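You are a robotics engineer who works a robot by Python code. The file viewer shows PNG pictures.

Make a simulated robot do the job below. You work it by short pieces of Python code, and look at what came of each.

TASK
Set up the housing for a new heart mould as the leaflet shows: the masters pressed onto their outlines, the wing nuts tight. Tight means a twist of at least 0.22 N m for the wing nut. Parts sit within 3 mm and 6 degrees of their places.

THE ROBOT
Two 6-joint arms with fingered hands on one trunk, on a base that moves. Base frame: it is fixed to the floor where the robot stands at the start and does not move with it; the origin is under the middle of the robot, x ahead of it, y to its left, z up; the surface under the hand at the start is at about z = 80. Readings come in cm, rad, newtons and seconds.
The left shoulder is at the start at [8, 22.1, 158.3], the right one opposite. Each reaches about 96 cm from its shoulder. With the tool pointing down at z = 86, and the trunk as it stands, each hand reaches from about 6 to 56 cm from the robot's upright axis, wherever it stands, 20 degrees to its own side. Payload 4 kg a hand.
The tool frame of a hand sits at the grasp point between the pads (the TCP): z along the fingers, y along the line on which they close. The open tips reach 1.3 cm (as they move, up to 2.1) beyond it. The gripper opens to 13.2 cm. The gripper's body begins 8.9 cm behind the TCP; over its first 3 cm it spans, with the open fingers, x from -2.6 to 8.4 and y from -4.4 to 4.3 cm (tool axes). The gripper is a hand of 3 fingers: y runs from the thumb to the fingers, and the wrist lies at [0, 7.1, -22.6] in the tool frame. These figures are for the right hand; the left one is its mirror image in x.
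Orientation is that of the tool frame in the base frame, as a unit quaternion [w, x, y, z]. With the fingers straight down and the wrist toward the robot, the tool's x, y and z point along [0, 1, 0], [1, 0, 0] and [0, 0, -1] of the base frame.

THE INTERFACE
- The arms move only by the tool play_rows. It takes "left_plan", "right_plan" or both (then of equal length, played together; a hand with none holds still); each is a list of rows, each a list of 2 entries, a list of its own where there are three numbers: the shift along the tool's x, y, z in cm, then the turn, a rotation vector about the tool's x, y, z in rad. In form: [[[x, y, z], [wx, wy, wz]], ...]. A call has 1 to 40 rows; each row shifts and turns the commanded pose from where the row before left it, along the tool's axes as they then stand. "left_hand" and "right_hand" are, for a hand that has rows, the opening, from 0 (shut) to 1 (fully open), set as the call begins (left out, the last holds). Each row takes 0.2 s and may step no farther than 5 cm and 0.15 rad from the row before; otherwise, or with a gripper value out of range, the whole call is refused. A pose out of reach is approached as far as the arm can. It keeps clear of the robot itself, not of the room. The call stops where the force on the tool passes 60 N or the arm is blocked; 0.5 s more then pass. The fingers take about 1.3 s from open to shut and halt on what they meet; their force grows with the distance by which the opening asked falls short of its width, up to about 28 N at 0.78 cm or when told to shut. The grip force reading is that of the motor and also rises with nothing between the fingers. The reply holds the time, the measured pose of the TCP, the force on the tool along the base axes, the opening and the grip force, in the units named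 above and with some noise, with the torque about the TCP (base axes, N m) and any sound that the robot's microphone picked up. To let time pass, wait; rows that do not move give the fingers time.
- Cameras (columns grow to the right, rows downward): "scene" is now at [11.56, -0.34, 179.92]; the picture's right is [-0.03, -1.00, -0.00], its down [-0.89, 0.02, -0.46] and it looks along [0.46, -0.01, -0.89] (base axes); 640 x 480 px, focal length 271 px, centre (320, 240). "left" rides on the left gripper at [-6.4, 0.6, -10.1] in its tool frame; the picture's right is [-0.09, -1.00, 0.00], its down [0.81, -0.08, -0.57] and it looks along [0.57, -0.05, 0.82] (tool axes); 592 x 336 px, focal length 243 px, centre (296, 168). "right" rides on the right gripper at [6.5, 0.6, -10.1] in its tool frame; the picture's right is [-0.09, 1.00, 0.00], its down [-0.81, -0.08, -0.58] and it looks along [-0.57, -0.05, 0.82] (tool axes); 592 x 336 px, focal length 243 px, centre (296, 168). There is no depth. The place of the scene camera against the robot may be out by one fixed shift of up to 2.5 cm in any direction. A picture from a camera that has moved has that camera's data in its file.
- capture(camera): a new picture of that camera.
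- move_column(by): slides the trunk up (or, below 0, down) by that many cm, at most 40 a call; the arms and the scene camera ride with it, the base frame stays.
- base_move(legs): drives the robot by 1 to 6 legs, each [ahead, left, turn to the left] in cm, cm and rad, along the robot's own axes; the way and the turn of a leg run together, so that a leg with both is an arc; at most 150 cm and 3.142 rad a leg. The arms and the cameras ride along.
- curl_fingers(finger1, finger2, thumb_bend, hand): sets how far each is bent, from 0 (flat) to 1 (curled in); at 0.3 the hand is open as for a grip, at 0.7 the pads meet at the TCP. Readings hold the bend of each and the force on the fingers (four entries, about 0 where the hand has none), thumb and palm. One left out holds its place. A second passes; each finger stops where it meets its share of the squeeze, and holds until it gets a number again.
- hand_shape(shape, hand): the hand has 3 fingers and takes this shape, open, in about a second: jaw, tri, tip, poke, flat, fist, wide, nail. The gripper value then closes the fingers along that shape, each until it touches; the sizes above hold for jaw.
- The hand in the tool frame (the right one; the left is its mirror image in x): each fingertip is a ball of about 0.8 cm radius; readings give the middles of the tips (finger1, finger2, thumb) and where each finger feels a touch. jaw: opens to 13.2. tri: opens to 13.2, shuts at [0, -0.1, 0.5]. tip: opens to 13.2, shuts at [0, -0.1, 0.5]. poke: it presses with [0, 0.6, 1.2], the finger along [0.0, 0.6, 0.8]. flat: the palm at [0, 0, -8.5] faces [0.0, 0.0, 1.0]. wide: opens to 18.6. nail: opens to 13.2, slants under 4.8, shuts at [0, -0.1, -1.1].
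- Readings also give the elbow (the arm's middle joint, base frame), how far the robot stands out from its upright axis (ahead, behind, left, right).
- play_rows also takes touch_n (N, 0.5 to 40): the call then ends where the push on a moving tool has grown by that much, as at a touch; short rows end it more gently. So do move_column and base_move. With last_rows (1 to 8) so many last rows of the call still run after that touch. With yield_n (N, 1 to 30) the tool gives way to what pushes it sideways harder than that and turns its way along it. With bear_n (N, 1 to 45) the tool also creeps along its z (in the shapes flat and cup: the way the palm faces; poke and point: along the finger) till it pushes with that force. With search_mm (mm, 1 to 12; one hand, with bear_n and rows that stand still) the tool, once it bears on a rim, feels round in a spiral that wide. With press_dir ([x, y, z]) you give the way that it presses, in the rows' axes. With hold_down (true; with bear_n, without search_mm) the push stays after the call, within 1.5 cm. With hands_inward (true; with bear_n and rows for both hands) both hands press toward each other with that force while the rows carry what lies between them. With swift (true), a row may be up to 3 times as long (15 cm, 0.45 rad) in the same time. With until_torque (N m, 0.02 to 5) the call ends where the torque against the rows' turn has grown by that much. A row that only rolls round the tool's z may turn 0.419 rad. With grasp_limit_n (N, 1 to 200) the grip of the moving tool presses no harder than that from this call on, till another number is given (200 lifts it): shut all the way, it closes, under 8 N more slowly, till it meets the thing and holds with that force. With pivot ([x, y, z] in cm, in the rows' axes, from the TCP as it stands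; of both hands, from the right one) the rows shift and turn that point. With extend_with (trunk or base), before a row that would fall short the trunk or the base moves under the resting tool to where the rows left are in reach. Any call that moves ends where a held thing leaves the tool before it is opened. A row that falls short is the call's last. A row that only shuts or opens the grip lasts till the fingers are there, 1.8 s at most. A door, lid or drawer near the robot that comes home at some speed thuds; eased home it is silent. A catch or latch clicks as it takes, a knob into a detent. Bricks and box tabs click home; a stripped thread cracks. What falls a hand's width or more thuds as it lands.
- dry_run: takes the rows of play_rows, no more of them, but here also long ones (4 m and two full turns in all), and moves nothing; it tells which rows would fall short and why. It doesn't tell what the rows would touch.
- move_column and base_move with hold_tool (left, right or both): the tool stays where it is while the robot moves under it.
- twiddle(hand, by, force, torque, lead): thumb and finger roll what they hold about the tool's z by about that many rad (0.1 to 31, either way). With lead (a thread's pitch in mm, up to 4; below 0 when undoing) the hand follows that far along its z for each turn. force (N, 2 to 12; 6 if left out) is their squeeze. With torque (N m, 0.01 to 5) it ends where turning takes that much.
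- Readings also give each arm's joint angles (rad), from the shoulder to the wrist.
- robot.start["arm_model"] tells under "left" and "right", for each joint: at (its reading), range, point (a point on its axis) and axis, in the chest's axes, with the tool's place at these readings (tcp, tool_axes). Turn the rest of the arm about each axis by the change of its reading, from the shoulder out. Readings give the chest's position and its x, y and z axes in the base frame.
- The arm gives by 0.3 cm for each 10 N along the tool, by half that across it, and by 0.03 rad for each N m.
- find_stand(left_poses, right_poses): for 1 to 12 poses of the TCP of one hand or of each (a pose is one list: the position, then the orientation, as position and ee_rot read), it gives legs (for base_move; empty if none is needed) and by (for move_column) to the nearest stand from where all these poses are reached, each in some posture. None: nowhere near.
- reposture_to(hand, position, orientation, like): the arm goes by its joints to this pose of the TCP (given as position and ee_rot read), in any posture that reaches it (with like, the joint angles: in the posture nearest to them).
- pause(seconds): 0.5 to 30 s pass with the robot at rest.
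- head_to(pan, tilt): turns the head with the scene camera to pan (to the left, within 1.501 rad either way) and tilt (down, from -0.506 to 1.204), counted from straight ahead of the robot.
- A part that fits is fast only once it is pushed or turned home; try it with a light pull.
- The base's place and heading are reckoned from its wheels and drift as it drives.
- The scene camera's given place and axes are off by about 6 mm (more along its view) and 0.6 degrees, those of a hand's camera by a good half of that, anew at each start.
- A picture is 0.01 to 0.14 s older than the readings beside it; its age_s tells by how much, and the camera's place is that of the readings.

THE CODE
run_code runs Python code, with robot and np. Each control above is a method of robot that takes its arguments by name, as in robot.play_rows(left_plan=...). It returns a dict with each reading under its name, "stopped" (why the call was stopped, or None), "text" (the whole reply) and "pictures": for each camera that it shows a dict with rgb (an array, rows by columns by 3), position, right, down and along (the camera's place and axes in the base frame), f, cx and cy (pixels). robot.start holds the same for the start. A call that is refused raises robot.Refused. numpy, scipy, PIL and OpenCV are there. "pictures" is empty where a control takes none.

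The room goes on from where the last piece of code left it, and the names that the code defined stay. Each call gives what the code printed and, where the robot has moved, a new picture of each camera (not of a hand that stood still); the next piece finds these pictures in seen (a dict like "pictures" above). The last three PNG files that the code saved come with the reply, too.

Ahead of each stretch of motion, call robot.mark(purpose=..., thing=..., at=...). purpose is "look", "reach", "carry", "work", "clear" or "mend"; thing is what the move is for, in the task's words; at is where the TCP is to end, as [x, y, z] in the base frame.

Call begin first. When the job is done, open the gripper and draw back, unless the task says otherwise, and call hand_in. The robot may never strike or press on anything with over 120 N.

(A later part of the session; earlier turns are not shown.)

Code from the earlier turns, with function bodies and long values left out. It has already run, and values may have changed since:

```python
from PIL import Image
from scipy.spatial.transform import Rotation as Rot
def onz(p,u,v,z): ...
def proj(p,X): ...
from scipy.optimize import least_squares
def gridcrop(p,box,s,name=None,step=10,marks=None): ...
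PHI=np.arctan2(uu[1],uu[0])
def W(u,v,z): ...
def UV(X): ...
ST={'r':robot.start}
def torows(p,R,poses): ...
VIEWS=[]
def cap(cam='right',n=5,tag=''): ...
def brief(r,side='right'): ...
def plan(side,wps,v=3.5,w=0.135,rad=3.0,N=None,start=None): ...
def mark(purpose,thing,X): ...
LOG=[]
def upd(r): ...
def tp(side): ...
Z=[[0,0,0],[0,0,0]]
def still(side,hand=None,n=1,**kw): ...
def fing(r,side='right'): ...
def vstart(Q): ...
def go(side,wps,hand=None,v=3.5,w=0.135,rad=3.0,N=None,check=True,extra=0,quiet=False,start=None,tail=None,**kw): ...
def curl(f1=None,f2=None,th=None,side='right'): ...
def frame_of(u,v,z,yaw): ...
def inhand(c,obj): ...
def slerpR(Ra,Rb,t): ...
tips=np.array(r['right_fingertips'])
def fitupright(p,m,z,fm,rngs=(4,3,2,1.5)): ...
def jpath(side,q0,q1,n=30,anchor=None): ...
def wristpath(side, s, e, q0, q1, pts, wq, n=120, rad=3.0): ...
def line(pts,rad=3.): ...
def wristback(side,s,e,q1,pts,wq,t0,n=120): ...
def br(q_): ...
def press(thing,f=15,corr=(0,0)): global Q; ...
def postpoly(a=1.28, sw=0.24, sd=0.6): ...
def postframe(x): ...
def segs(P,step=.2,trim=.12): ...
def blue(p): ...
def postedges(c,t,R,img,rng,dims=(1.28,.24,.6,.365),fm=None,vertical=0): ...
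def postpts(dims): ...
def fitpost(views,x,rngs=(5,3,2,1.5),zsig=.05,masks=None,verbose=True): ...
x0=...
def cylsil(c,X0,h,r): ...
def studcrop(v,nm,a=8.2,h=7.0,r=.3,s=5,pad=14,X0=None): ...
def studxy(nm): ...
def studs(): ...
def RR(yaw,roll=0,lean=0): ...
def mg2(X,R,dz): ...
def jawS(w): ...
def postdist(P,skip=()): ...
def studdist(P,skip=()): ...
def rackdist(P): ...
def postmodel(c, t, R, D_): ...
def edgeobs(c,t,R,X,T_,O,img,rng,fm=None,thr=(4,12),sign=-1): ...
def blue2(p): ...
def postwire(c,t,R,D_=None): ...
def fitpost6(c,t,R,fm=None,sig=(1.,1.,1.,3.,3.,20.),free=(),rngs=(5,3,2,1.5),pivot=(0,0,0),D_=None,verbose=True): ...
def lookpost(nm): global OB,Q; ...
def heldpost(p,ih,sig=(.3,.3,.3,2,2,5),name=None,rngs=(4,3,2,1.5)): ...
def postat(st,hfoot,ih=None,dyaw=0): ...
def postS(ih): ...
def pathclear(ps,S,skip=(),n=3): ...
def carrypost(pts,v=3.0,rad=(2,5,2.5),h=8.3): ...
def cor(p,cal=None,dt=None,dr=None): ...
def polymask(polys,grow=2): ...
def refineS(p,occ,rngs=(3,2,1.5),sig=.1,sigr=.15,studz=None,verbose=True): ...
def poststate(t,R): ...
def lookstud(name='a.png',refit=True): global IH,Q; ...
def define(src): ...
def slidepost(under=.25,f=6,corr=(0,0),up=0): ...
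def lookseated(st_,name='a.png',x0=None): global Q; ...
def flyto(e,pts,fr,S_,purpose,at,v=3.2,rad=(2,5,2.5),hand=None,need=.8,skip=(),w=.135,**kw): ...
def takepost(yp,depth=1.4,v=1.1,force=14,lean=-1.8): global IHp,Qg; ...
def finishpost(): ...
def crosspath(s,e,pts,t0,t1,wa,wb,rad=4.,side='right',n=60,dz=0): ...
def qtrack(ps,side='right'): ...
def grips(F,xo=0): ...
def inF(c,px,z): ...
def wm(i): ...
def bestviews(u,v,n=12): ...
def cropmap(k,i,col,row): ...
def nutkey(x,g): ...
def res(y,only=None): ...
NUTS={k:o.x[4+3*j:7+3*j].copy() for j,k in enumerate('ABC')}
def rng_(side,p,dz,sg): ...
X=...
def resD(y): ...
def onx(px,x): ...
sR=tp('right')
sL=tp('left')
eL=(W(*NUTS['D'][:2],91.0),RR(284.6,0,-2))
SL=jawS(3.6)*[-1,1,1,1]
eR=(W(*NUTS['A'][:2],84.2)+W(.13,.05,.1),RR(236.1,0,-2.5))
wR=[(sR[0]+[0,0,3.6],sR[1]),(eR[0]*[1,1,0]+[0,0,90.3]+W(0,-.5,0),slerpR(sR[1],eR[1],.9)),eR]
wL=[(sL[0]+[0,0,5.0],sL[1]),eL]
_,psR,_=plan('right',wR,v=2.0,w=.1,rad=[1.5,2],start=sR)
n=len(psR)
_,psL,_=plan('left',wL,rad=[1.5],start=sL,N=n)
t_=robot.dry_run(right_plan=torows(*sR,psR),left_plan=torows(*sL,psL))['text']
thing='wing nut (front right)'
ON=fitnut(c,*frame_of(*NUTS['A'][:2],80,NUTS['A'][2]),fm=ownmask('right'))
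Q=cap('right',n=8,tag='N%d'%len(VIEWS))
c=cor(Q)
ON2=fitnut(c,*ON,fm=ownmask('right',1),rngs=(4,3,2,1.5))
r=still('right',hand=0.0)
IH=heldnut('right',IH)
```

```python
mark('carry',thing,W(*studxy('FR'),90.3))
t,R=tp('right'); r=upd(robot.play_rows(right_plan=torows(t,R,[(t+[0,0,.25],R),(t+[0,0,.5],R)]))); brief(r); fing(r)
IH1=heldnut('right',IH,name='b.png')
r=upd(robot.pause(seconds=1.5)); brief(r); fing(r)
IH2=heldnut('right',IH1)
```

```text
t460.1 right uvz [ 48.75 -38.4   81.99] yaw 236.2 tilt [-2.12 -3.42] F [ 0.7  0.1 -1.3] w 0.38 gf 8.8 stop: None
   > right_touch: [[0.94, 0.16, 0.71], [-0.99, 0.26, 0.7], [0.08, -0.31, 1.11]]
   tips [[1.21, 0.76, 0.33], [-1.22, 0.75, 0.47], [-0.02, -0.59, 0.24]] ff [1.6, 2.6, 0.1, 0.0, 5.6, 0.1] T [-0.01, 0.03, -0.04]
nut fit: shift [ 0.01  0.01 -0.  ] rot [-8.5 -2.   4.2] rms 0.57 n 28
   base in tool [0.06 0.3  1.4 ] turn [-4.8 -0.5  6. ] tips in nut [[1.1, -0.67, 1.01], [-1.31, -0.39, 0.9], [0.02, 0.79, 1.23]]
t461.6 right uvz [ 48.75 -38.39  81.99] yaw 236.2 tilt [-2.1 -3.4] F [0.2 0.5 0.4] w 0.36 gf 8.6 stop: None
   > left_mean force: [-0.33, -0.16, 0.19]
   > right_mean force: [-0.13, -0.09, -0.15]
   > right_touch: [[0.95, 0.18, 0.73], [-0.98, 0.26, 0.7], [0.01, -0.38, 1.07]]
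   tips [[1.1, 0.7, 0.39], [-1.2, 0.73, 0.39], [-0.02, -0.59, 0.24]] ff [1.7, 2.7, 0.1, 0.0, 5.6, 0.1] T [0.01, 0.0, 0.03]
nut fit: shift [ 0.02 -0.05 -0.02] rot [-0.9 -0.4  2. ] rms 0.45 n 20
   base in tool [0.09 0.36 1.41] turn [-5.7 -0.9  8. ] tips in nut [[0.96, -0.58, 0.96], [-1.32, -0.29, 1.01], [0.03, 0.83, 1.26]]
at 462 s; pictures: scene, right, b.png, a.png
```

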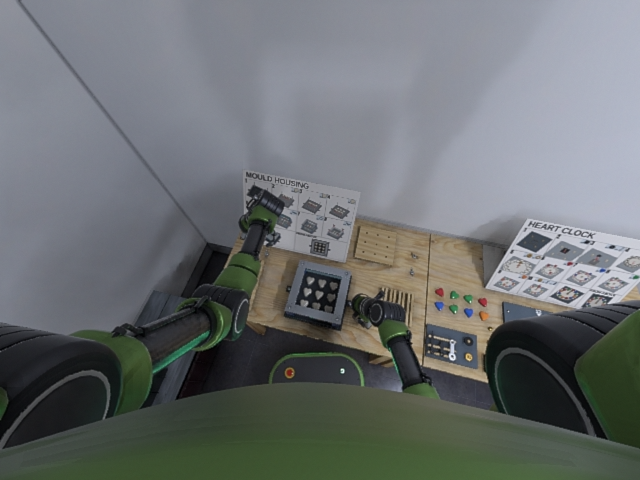

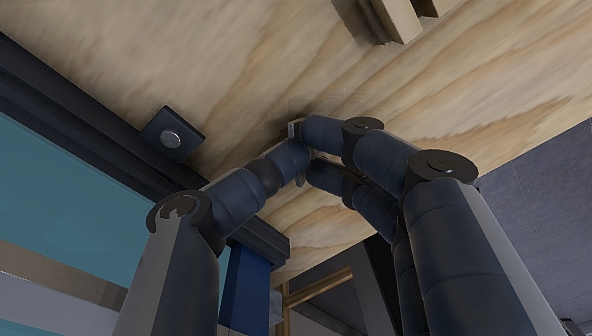

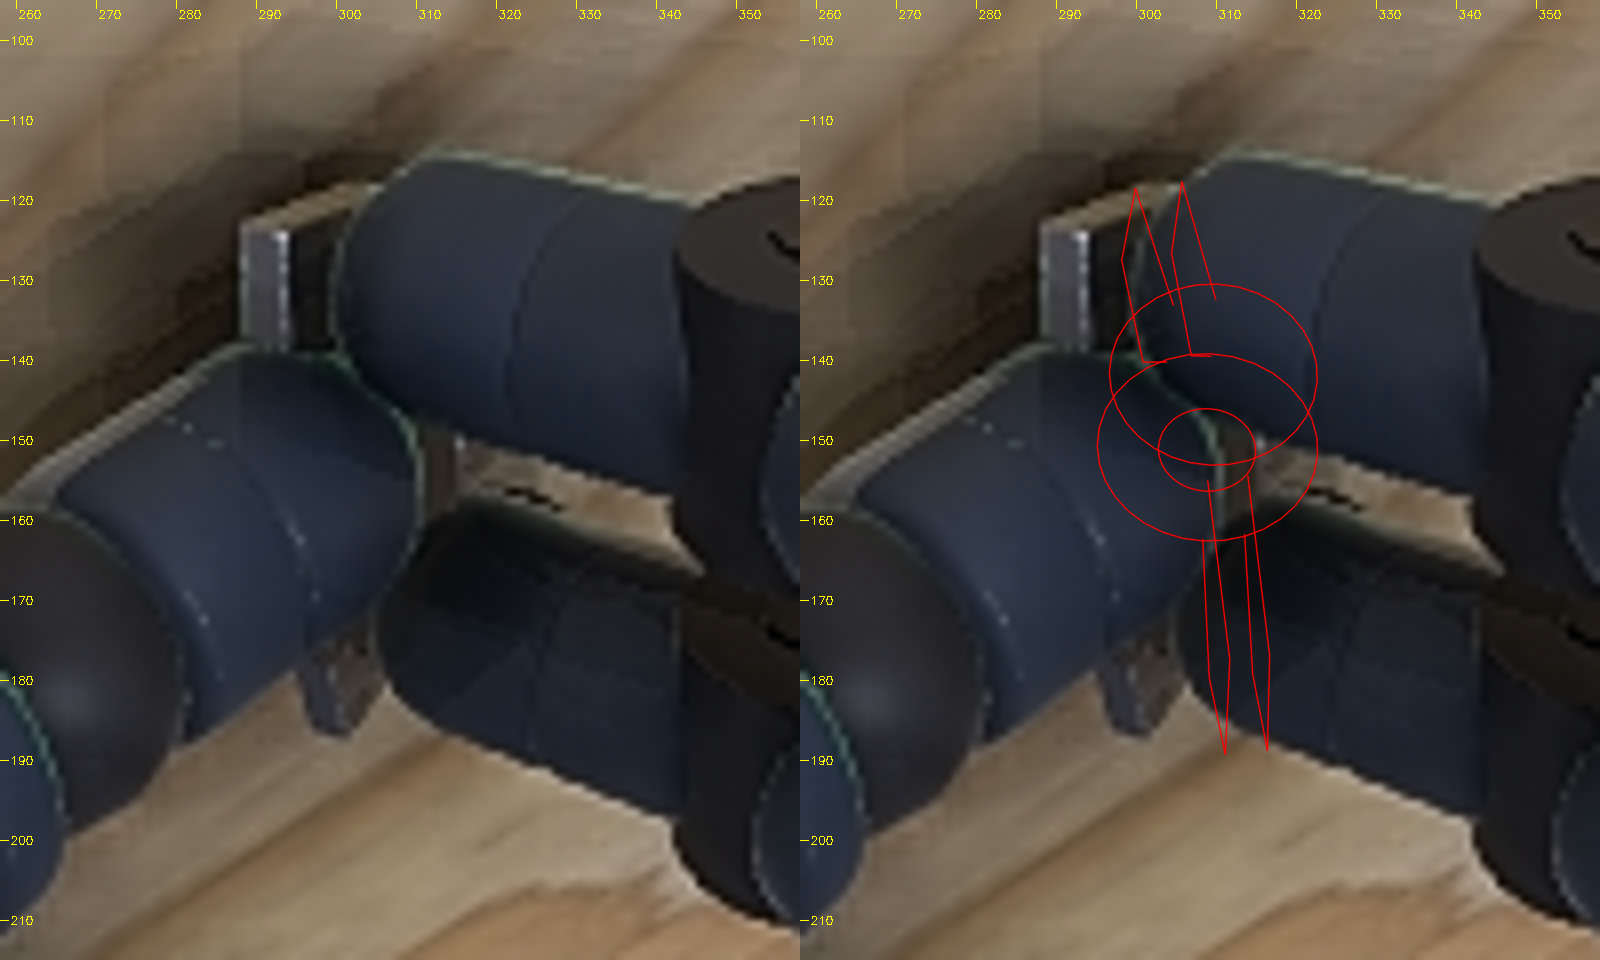

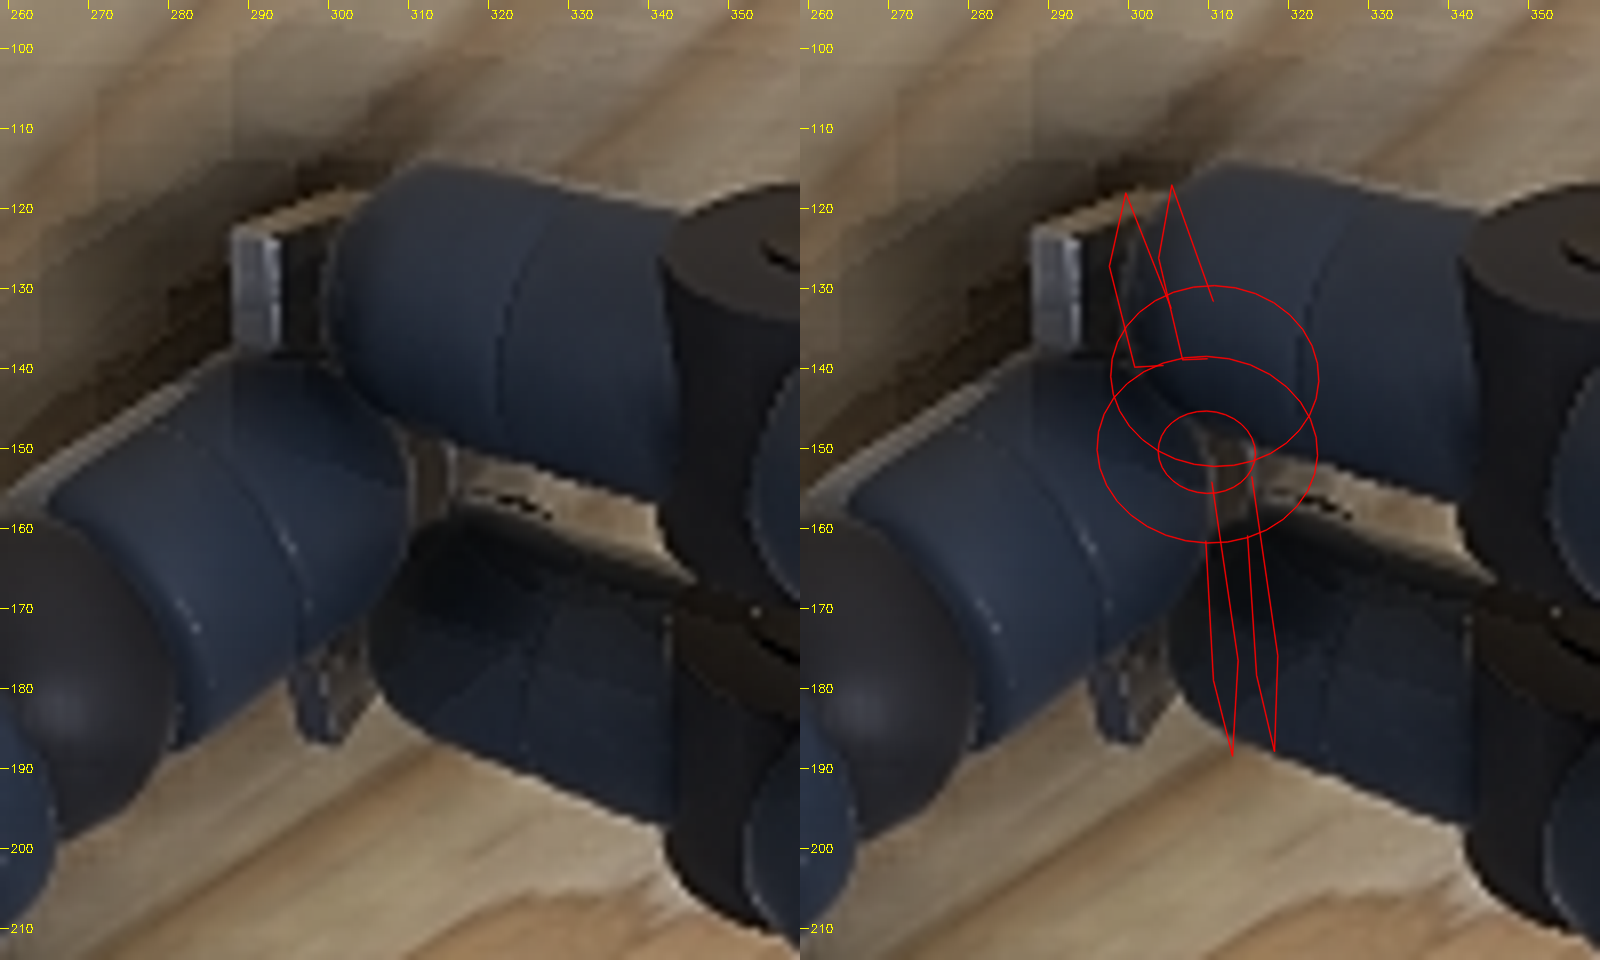

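```python
c=intool(Q,'right')
PKt=[((1.75,-.135,1.7),(287.8,123.3)),((1.75,.135,1.7),(294,123.6)),((1.12,0,1.7),(291.3,138.5)),((-1.75,0,1.7),(299.5,187)),((1.73,0,.78),(303.5,118))]
def f(y):
    R=np.diag([1,-1,-1.])@Rot.from_rotvec(y[3:]).as_matrix(); o=[proj(c,y[:3]+R@(np.array(X)*[1,-1,1]))-px for X,px in PKt]
    tp_=(tips('right')-y[:3])@R; return np.r_[np.concatenate(o),(np.abs(tp_[:2,1])-.85)*10,(y[0])*5]
o=least_squares(f,[0,.5,1.4,-.6,0,0]); print(o.x[:3].round(2),np.degrees(o.x[3:]).round(1),o.fun.round(1))
IHt=(o.x[:3],np.diag([1,-1,-1.])@Rot.from_rotvec(o.x[3:]).as_matrix()); print(((tips('right')-IHt[0])@IHt[1]).round(2)); nutpic(Q,c,IHt,h=50)
t,R=tp('right'); t=t+W(-.13,-.05,-.1); Rn=R@IHt[1]; b_=t+R@IHt[0]; tl_=np.arccos(Rn[2,2]); print('tilt',np.degrees(tl_),'lowest',b_[2]-.68*np.sin(tl_))
```

```text
[-0.13  0.56  1.53] [-37.3   2.7   2.4] [ 0.6  0.5 -0.9  1.1  1.1 -1.5 -0.5 -0.1 -0.6 -0.3  0.1 -0.9 -0.7]
[[ 1.16 -0.86  0.86]
 [-1.13 -0.76  0.77]
 [ 0.07  0.13  1.73]]
tilt 41.409759236732775 lowest 79.95591312919856
at 462 s; pictures: a.png
```

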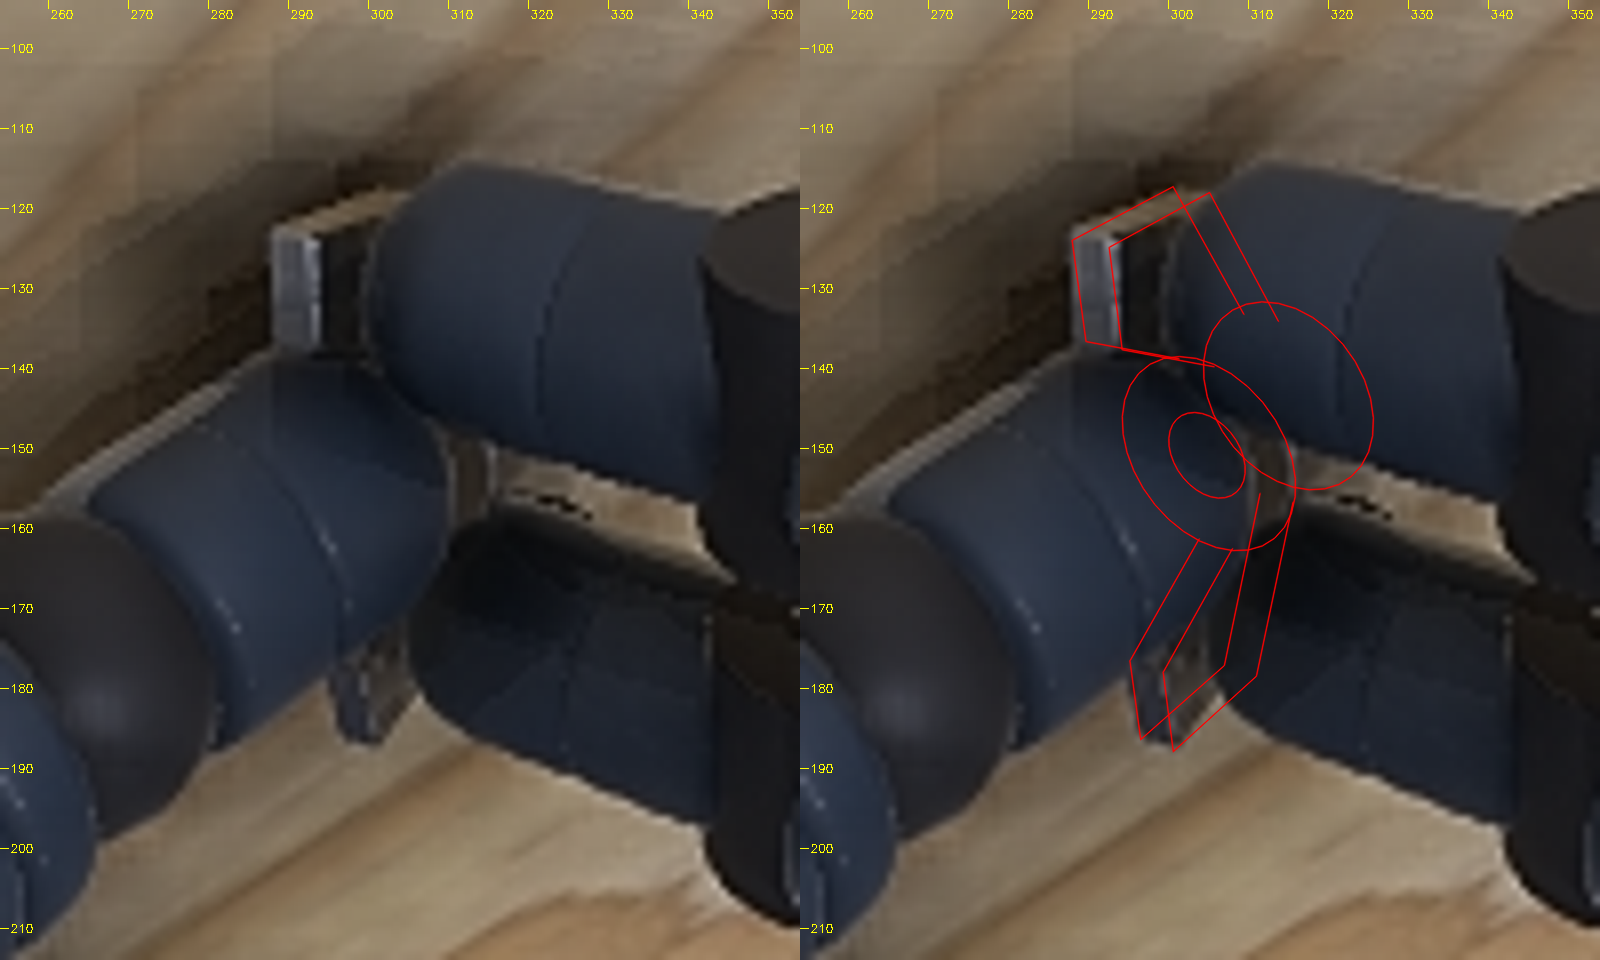

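```python
B_=np.array([(l['right_bend'][i],l['right_fingertips'][i][1],l['right_fingertips'][i][2],i) for l in LOG if l.get('right_shape')=='jaw' and l.get('right_touch') is None for i in range(3)])
for i in (0,2):
    k=(B_[:,3]==2) if i==2 else (B_[:,3]<2); print(i,[(float(b),round(float(B_[k&(B_[:,0]==b),1].mean()),2),round(float(B_[k&(B_[:,0]==b),2].mean()),2)) for b in np.unique(B_[k,0])])
ax=R[:,0]; dn_=np.array([0,0,-1.]); dn_=dn_-Rn[:,2]*(dn_@Rn[:,2]); pv=b_+.68*dn_/np.linalg.norm(dn_)
ps=[]
for a in np.radians([3,9,15,20,23]):
    Ra=Rot.from_rotvec(ax*a).as_matrix(); ps.append((pv+Ra@(t-pv),Ra@R))
print('tilt after',np.degrees(np.arccos((ps[-1][1]@IHt[1])[2,2])),[round(float((ps[-1][0]+ps[-1][1]@x)[2]),2) for x in tips('right')],houseclear([(t,R)]+ps,jawS(.5)),pathclear([(t,R)]+ps,jawS(.5)))
rows=torows(t,R,ps); t_=robot.dry_run(right_plan=rows)['text']; print(t_[:200]); assert 'every row is in reach' in t_
mark('mend',thing,ps[-1][0])
r=upd(robot.play_rows(right_plan=rows,touch_n=3)); brief(r); fing(r)
Q=cap('right',n=8,tag='N%d'%len(VIEWS)); nutpic(Q,intool(Q,'right'),IHt,h=50)
```

```text
0 [(0.32, 7.09, 0.73), (0.36, 6.41, 0.93), (0.56, 2.96, 0.48), (0.57, 3.0, 0.5), (0.58, 2.89, 0.49), (0.59, 2.61, 0.53), (0.6, 2.36, 0.58), (0.67, 1.29, 0.5), (0.68, 1.18, 0.5)]
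2 [(0.3, -7.51, 0.45), (0.56, -3.06, 0.35), (0.57, -3.11, 0.4), (0.58, -2.78, 0.29), (0.6, -2.68, 0.44), (0.67, -1.32, 0.41), (0.68, -1.39, 0.38)]
tilt after 18.452590897983697 [81.21, 81.19, 81.77] [1.2, 1.6, 2.1, 2.7, 3.1] [ 5.3  4.6 17.7  2.5]
every row is in reach
right fingertips at the last pose, as now bent (base frame): [[57.5, -26.5, 81.3], [55.2, -25.7, 81.3], [56.7, -25.1, 81.9]]
t463.1 right uvz [ 48.35 -38.96  81.91] yaw 236.4 tilt [ 9.41 13.62] F [-0.1 -0.2 -0.2] w 0.36 gf 9.0 stop: None
   > right_touch: [[1.02, 0.13, 0.82], [-1.07, 0.3, 0.72], [-0.02, -0.41, 1.18]]
   tips [[1.1, 0.7, 0.39], [-1.2, 0.73, 0.39], [-0.02, -0.59, 0.24]] ff [1.8, 2.5, 0.0, 0.1, 5.2, 0.1] T [0.0, -0.04, -0.04]
at 463 s; pictures: scene, right, a.png
```

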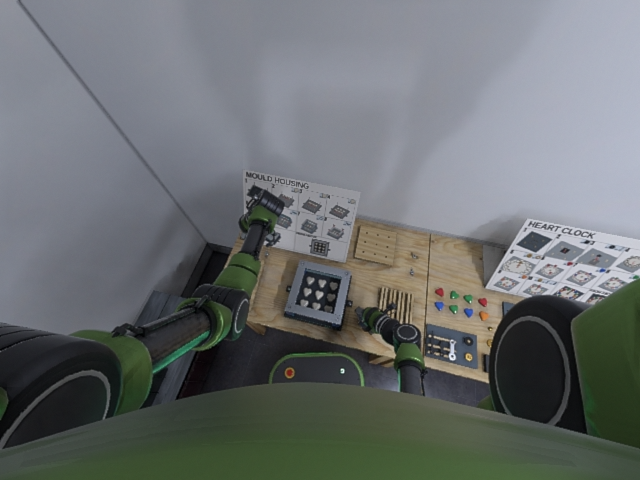

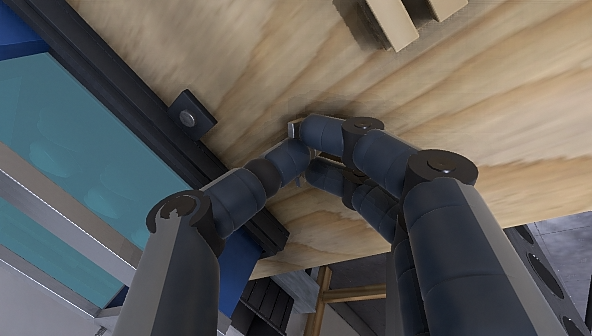

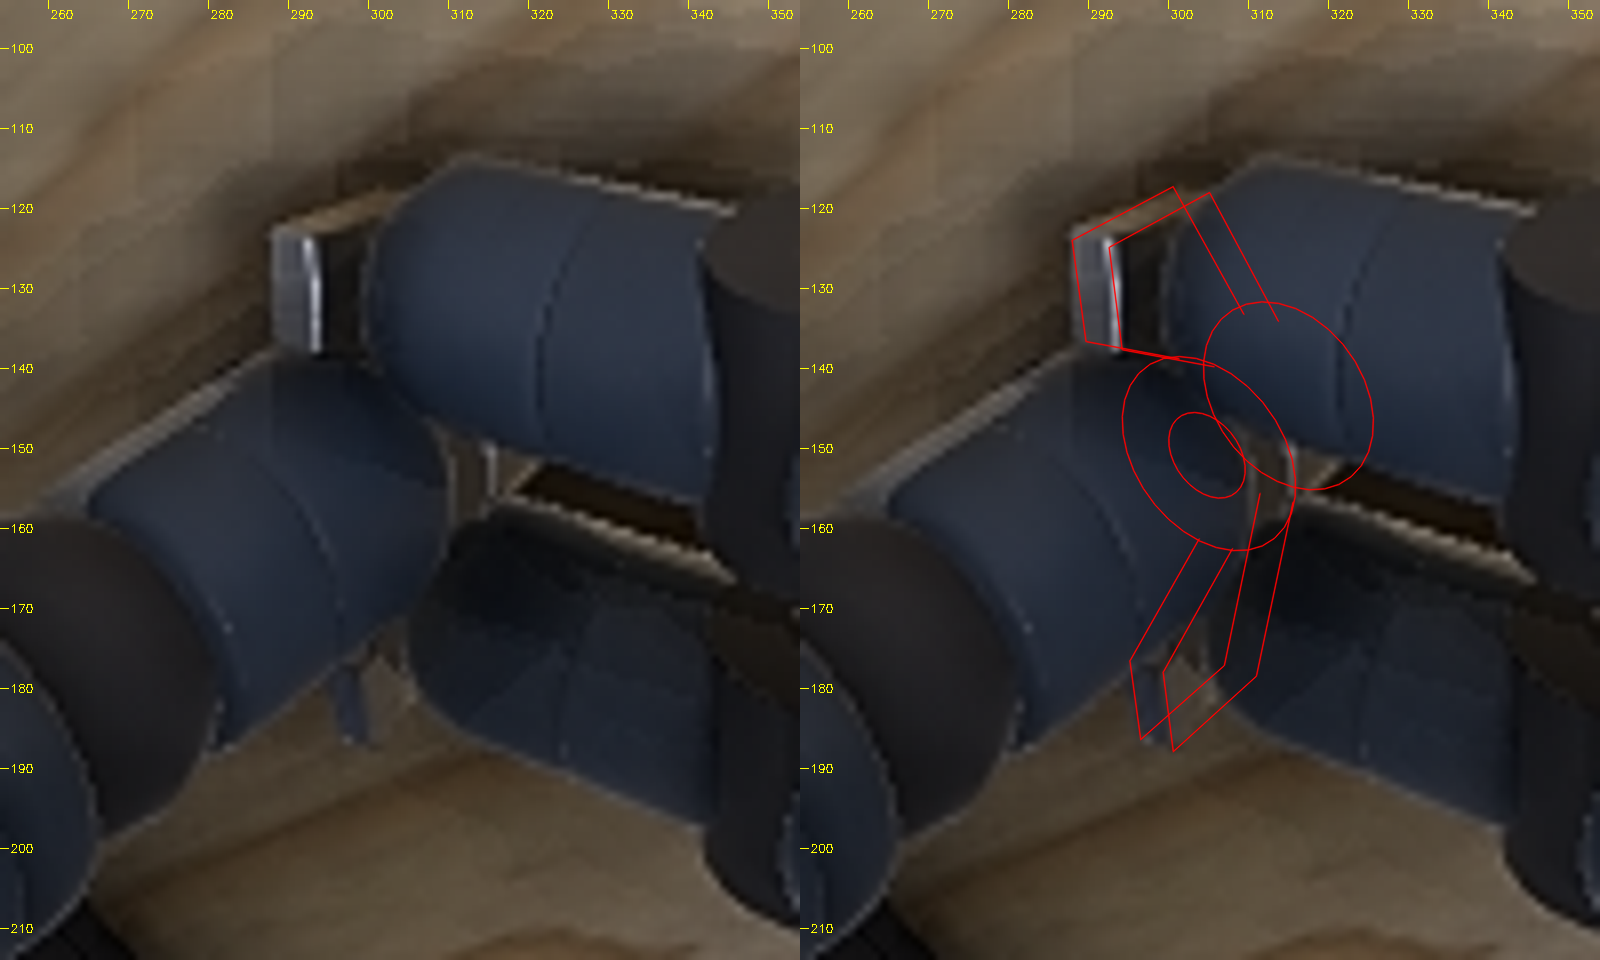

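```python
import inspect
Qr=cap('right',n=6,tag='now'); Image.fromarray(Qr['rgb']).resize((1184,672),Image.BICUBIC).save('a.png')
Qs=cap('scene',n=4); Image.fromarray(Qs['rgb']).resize((1280,960),Image.BICUBIC).save('b.png')
Ql=cap('left',n=6); Image.fromarray(Ql['rgb']).resize((1184,672),Image.BICUBIC).save('c.png')
print(ST['r']['text'])
```

```text
t: 463.1
left_position: [61.38, 18.83, 91.02]
left_ee_rot: [0.013, 0.968, 0.251, 0.001]
left_contact_force: [0.0, 0.1, 0.3]
left_wrist_torque: [0.02, 0.02, 0.01]
left_width: 3.61
left_finger_force: 0.2
left_shape: jaw
left_bend: [0.59, 0.59, 0.59]
left_finger forces: [0.0, 0.1, 0.1, 0.0, 0.1, 0.1]
left_fingertips: [[-1.2, 2.6, 0.43], [1.17, 2.61, 0.42], [-0.07, -2.58, 0.48]]
left_joint angles: [-0.204, 0.325, 0.0, 1.1, -0.66, -1.56, -1.349]
left_elbow: [32.96, 2.28, 122.42]
right_position: [56.5, -25.59, 81.92]
right_ee_rot: [-0.143, 0.976, -0.165, 0.027]
right_contact_force: [0.0, -0.2, -0.2]
right_wrist_torque: [0.0, -0.04, -0.04]
right_width: 0.36
right_finger_force: 9.0
right_shape: jaw
right_bend: [0.71, 0.71, 0.73]
right_finger forces: [1.8, 2.5, 0.0, 0.1, 5.2, 0.1]
right_fingertips: [[1.1, 0.7, 0.39], [-1.2, 0.73, 0.39], [-0.02, -0.59, 0.24]]
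right_touch: [[1.02, 0.13, 0.82], [-1.07, 0.3, 0.72], [-0.02, -0.41, 1.18]]
right_joint angles: [0.295, -0.538, 0.0, 1.555, 1.262, -0.82, 1.312]
right_elbow: [25.52, -44.89, 122.72]
right joints allow a turn about the tool's z of: [0.524, 0.0]
trunk travel left (down, up): [-82.1, 1.9]
robot x, y, heading: [23.23, -26.03, 0.538]
stands out: [60.9, 29.0, 30.5, 31.2]
chest position: [23.13, -25.93, 156.87]
chest axes: [[0.8561, 0.5168, -0.0014], [-0.5168, 0.8561, 0.0002], [0.0013, 0.0006, 1.0]]
head pan, tilt: [-0.026, 1.086]
at 463 s; pictures: a.png, b.png, c.png
```

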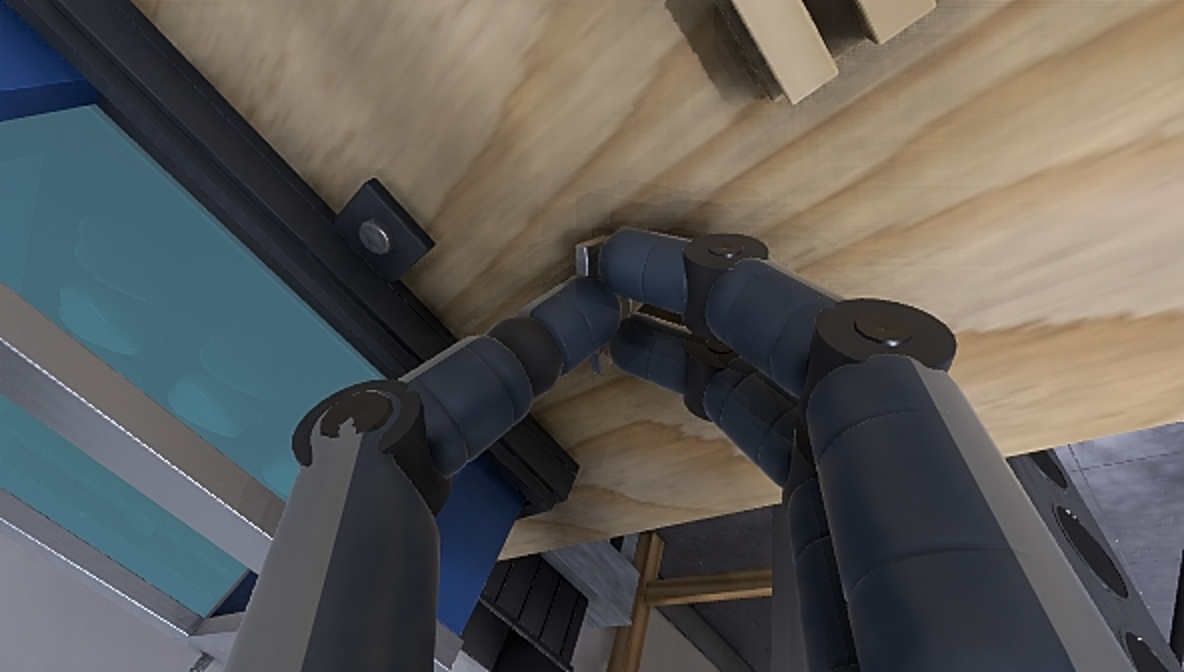

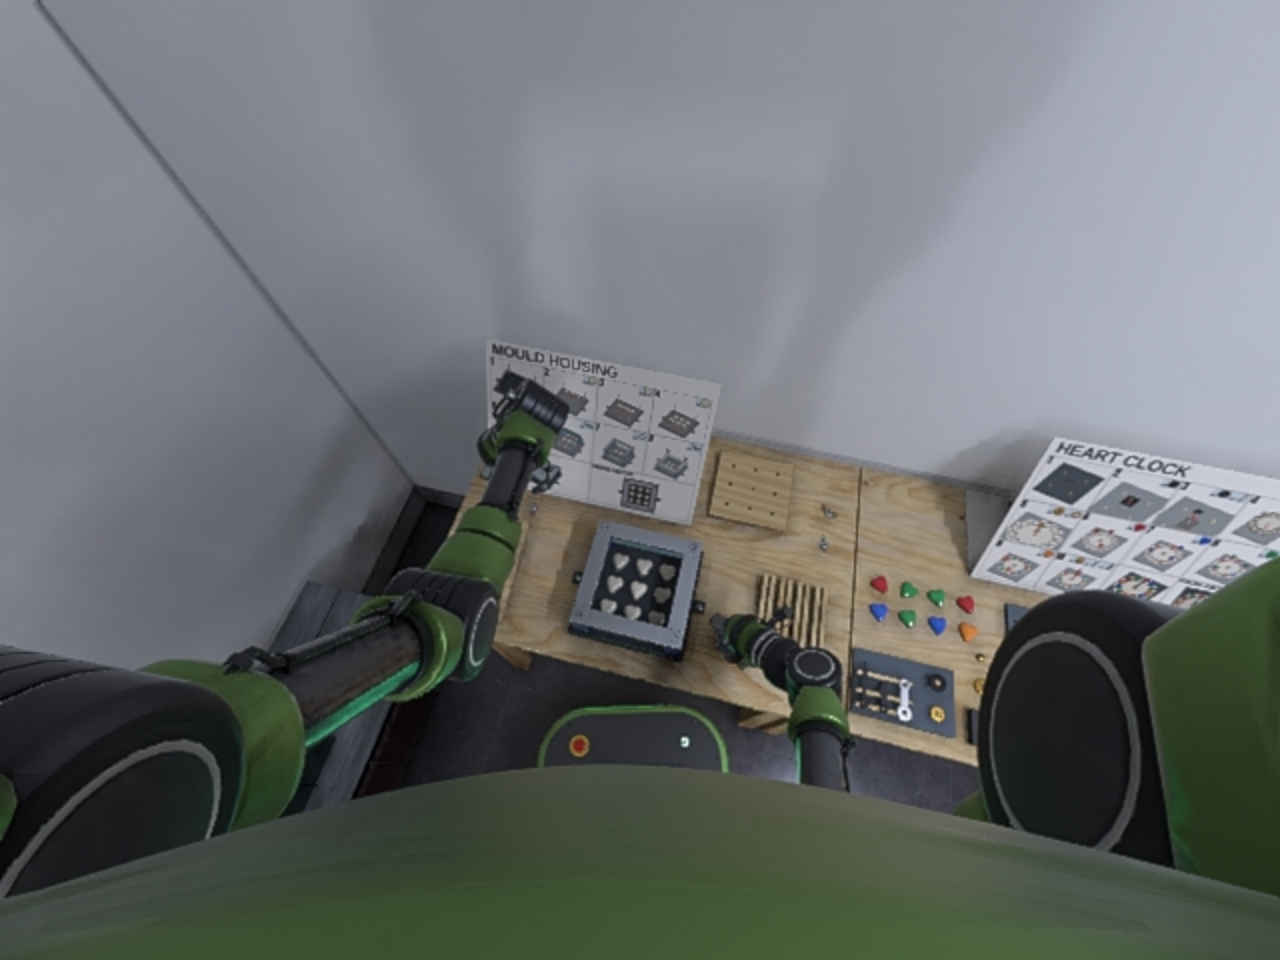

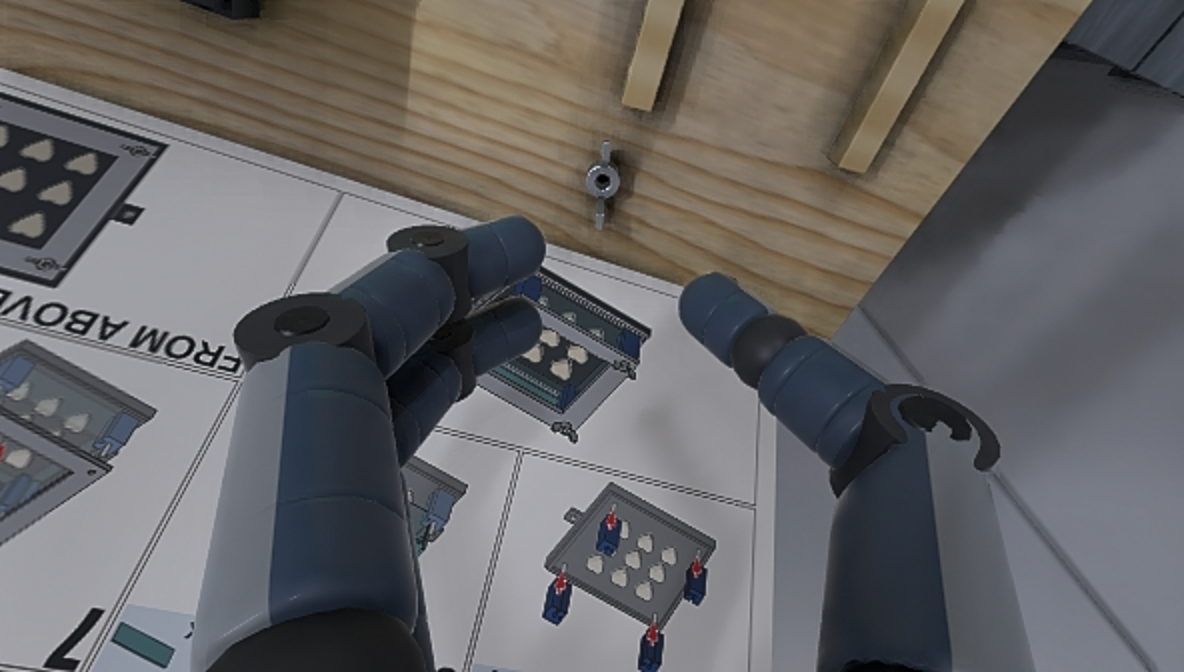

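```python
thing='wing nut (front right)'
s=tp('right'); e=(W(48.45,-38.8,84.3),RR(272.6,0,-5.5))
mark('mend',thing,e[0])
r=upd(robot.play_rows(right_plan=torows(*s,[(s[0],s[1]),(s[0],s[1]),(s[0]+[0,0,.3],s[1]),(s[0]+[0,0,.8],s[1]),(s[0]+[0,0,1.3],RR(236.4,0,17))]),right_hand=.095)); brief(r); fing(r)
r=go('right',[e],hand=.32,v=1.5,w=.13); fing(r)
Q=cap('right',n=8,tag='NA2'); Image.fromarray(Q['rgb']).resize((1184,672),Image.BICUBIC).save('a.png')
```

```text
t464.8 right uvz [ 48.25 -38.9   82.72] yaw 236.2 tilt [ 9.45 13.53] F [0.3 0.7 0.3] w 1.24 gf 0.0 stop: None
   > right hand out of reach, approached as far as the arm can: row 5 (row 5: the arm would meet the robot's body; short by 0.5 cm and 0.0 rad)
   tips [[1.21, 1.4, 0.45], [-1.2, 1.43, 0.51], [-0.04, -1.49, 0.47]] ff [0.1, 0.0, 0.2, 0.1, 0.1, 0.0] T [-0.01, -0.01, 0.04]
t466.7 right uvz [ 48.49 -38.97  84.17] yaw 272.5 tilt [ 0.44 -5.39] F [-1.  -0.7  0. ] w 4.19 gf 0.0 stop: None
   tips [[1.11, 2.93, 0.52], [-1.2, 2.85, 0.62], [-0.09, -2.99, 0.46]] ff [0.0, 0.1, 0.0, 0.0, 0.0, 0.0] T [0.03, -0.01, 0.03]
at 467 s; pictures: scene, right, a.png
```

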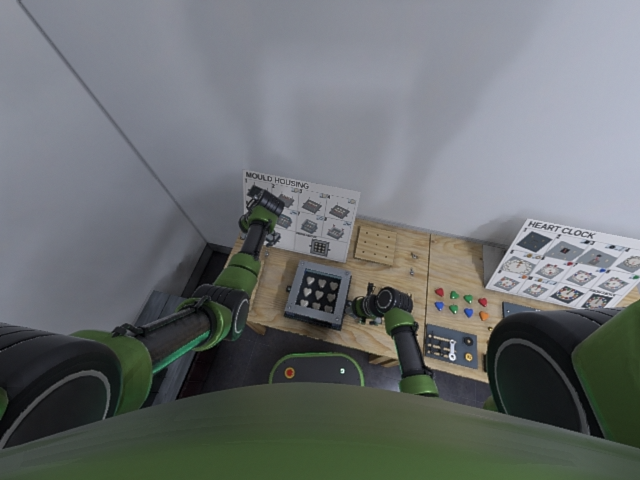

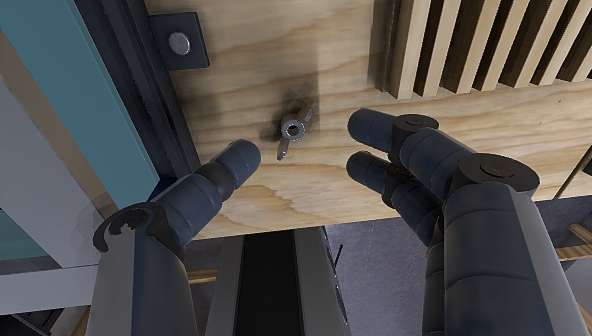

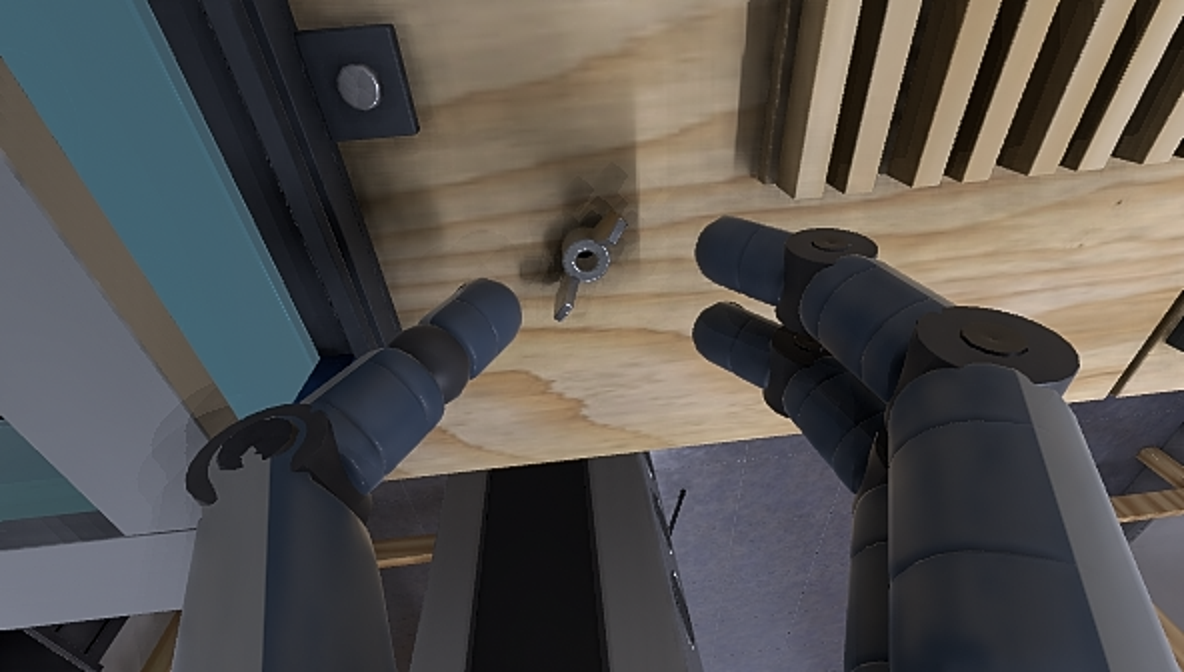

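```python
Q['dt']=W(-.13,-.05,-.1); c=cor(Q)
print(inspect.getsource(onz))
X=onz(c,np.array([[293.,129.5]]),80.9) if True else None
print(UV(X))
x0=UV(np.array(X).reshape(-1,3)[0])
ON=frame_of(x0[0],x0[1],80,np.radians(-34))
for _ in range(2): ON=fitnut(c,*ON,fm=ownmask('right',1),sig=(.3,.3,.02,.1,.1,5))
print(UV(ON[0]),np.degrees(np.arctan2(ON[1][1,0],ON[1][0,0])-PHI)); nutpic(Q,c,ON,'a.png',h=40)
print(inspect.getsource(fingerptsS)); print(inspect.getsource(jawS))
```

```text
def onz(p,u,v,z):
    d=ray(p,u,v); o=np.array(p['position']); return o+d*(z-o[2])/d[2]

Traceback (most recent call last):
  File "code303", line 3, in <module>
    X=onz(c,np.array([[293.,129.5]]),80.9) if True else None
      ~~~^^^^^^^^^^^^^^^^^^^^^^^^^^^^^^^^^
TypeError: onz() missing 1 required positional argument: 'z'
at 467 s; pictures: none, as the robot has not moved
```

```python
x0=UV(onz(c,293.,129.5,80.9)); print(x0)
ON=frame_of(x0[0],x0[1],80,np.radians(-34))
for _ in range(2): ON=fitnut(c,*ON,fm=ownmask('right',1),sig=(.3,.3,.02,.1,.1,5))
print(UV(ON[0]),np.degrees(np.arctan2(ON[1][1,0],ON[1][0,0])-PHI)); nutpic(Q,c,ON,'a.png',h=40)
print('nut in tool',inhand(c,ON))
```

```text
[ 48.38212938 -38.71097465  80.9       ]
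nut fit: shift [-0.05 -0.03  0.01] rot [ 0.   0.  -1.2] rms 0.41 n 84
nut fit: shift [0.   0.   0.01] rot [ 0.  0. -0.] rms 0.41 n 84
[ 48.32749782 -38.71338124  80.01066497] -35.252545687780646
nut in tool (array([-0.0351287 , -0.69073539,  4.01088021]), array([[ 0.79044705,  0.61252082,  0.0034219 ],
       [ 0.60952832, -0.78711314,  0.09448877],
       [ 0.06056976, -0.07260263, -0.99552005]]))
at 467 s; pictures: a.png
```

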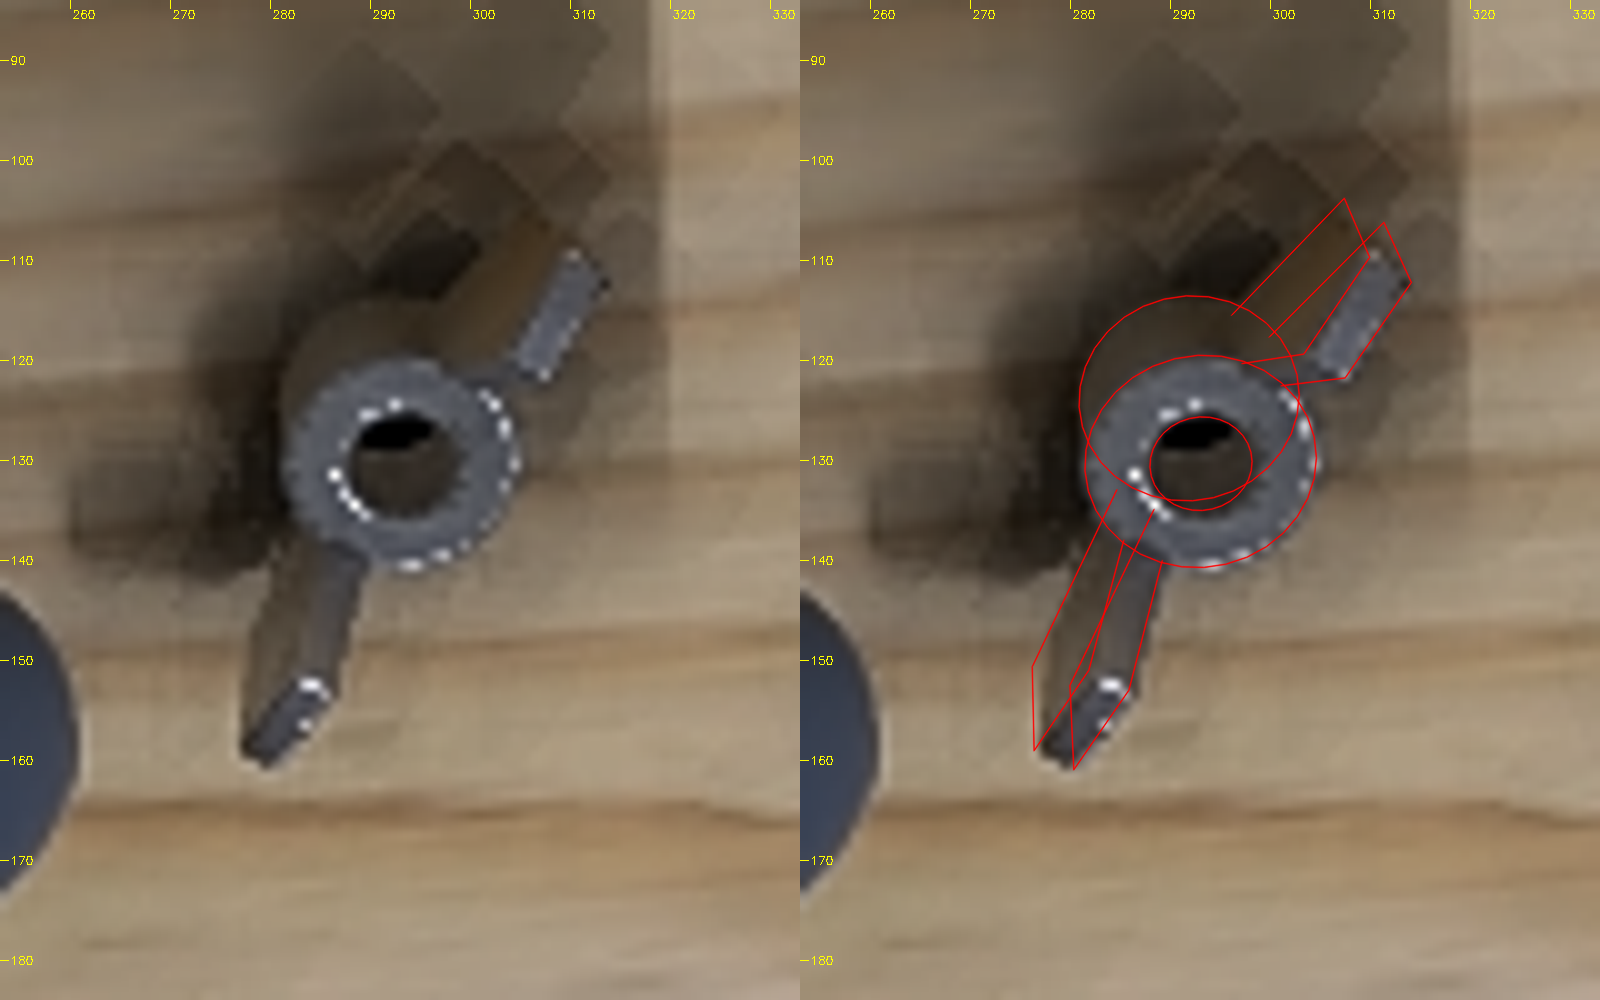

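```python
define('''
def pinchpose(side,ON,yaw0,h,al=36.5,lean=-5.5,zb=1.25):
    """h=+1: wing direction (cos al, sin al) in tool xy (pinching finger at x=-1.2); h=-1 mirrored"""
    hd=np.degrees(np.arctan2(ON[1][1,0],ON[1][0,0])-PHI); y=hd-90+h*al; y=y+180*np.round((yaw0-y)/180); R=RR(y,0,lean)
    return ON[0]+[0,0,zb]-R@np.array([.51*h,.78,.36]),R,y
''')
p,R,y=pinchpose('right',ON,272,+1); print(UV(p),y)
for t_ in ([0,-.58,.29],[-1.2,.47,.39],[1.2,2.35,.47],[0,-1.25,.45],[-1.2,1.15,.48],[1.15,2.93,.52]): print(((p+R@t_-ON[0])@ON[1]).round(2))
mark('reach',thing,p)
r=curl(f2=.675,th=.675)
Q=cap('right',n=8,tag='NA3'); Q['dt']=W(-.13,-.05,-.1); c=cor(Q); ON=fitnut(c,*ON,fm=ownmask('right',1),sig=(.3,.3,.02,.1,.1,5))
p,R,y=pinchpose('right',ON,272,+1); s=vstart(Q)
ps=[(p+[0,0,h_],R) for h_ in (2.0,1.5,1.0,.6,.3,.12,0)]
r=upd(robot.play_rows(right_plan=torows(*s,ps),touch_n=2.5,grasp_limit_n=14)); brief(r); fing(r)
Q=cap('right',n=8,tag='NA4'); c=intool(Q,'right'); ih=(R.T@(ON[0]-p),R.T@ON[1]); print(ih[0])
ih1=heldnut('right',ih,sig=(.3,.3,.1,.5,.5,3))
```

```text
[ 47.79996473 -37.91376286  81.54424792] 271.24745431221936
[-1.22  0.79  1.19]
[-1.56 -0.77  1.19]
[ 1.49 -0.85  1.29]
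[-1.61  1.31  0.97]
[-1.15 -1.32  1.17]
[ 1.8  -1.35  1.3 ]
t467.9 right uvz [ 48.49 -38.96  84.16] yaw 272.5 tilt [ 0.37 -5.36] F [ 0.2 -0.1 -0.3] w 2.98 gf 0.0 stop: None
   > left_mean force: [-0.02, 0.15, -0.15]
   > right_mean force: [0.21, -0.01, 0.07]
   tips [[1.11, 2.93, 0.52], [-1.12, 1.63, 0.62], [0.04, -1.43, 0.41]] ff [0.0, 0.0, 0.1, 0.1, 0.0, 0.1] T [-0.01, 0.0, 0.01]
   bend [0.57, 0.65, 0.67]
nut fit: shift [-0.01 -0.    0.01] rot [-0.   0.   0.8] rms 0.40 n 69
t469.9 right uvz [ 47.92 -37.82  81.75] yaw 272.2 tilt [ 0.19 -5.5 ] F [ 0.1 -0.  -0.3] w 2.98 gf 0.1 stop: None
   tips [[1.11, 2.93, 0.52], [-1.2, 1.27, 0.48], [0.04, -1.43, 0.41]] ff [0.1, 0.1, 0.0, 0.0, 0.0, 0.0] T [0.02, 0.01, -0.02]
[0.51       0.66019281 1.60424525]
nut fit: shift [ 0.06 -0.04 -0.03] rot [ 0.4  0.1 -0. ] rms 0.44 n 83
   base in tool [0.54 0.71 1.64] turn [  5.7   1.7 -36.5] tips in nut [[1.71, -1.34, 1.34], [-1.14, -1.38, 1.22], [-1.74, 1.52, 1.01]]
at 470 s; pictures: scene, right, a.png
```

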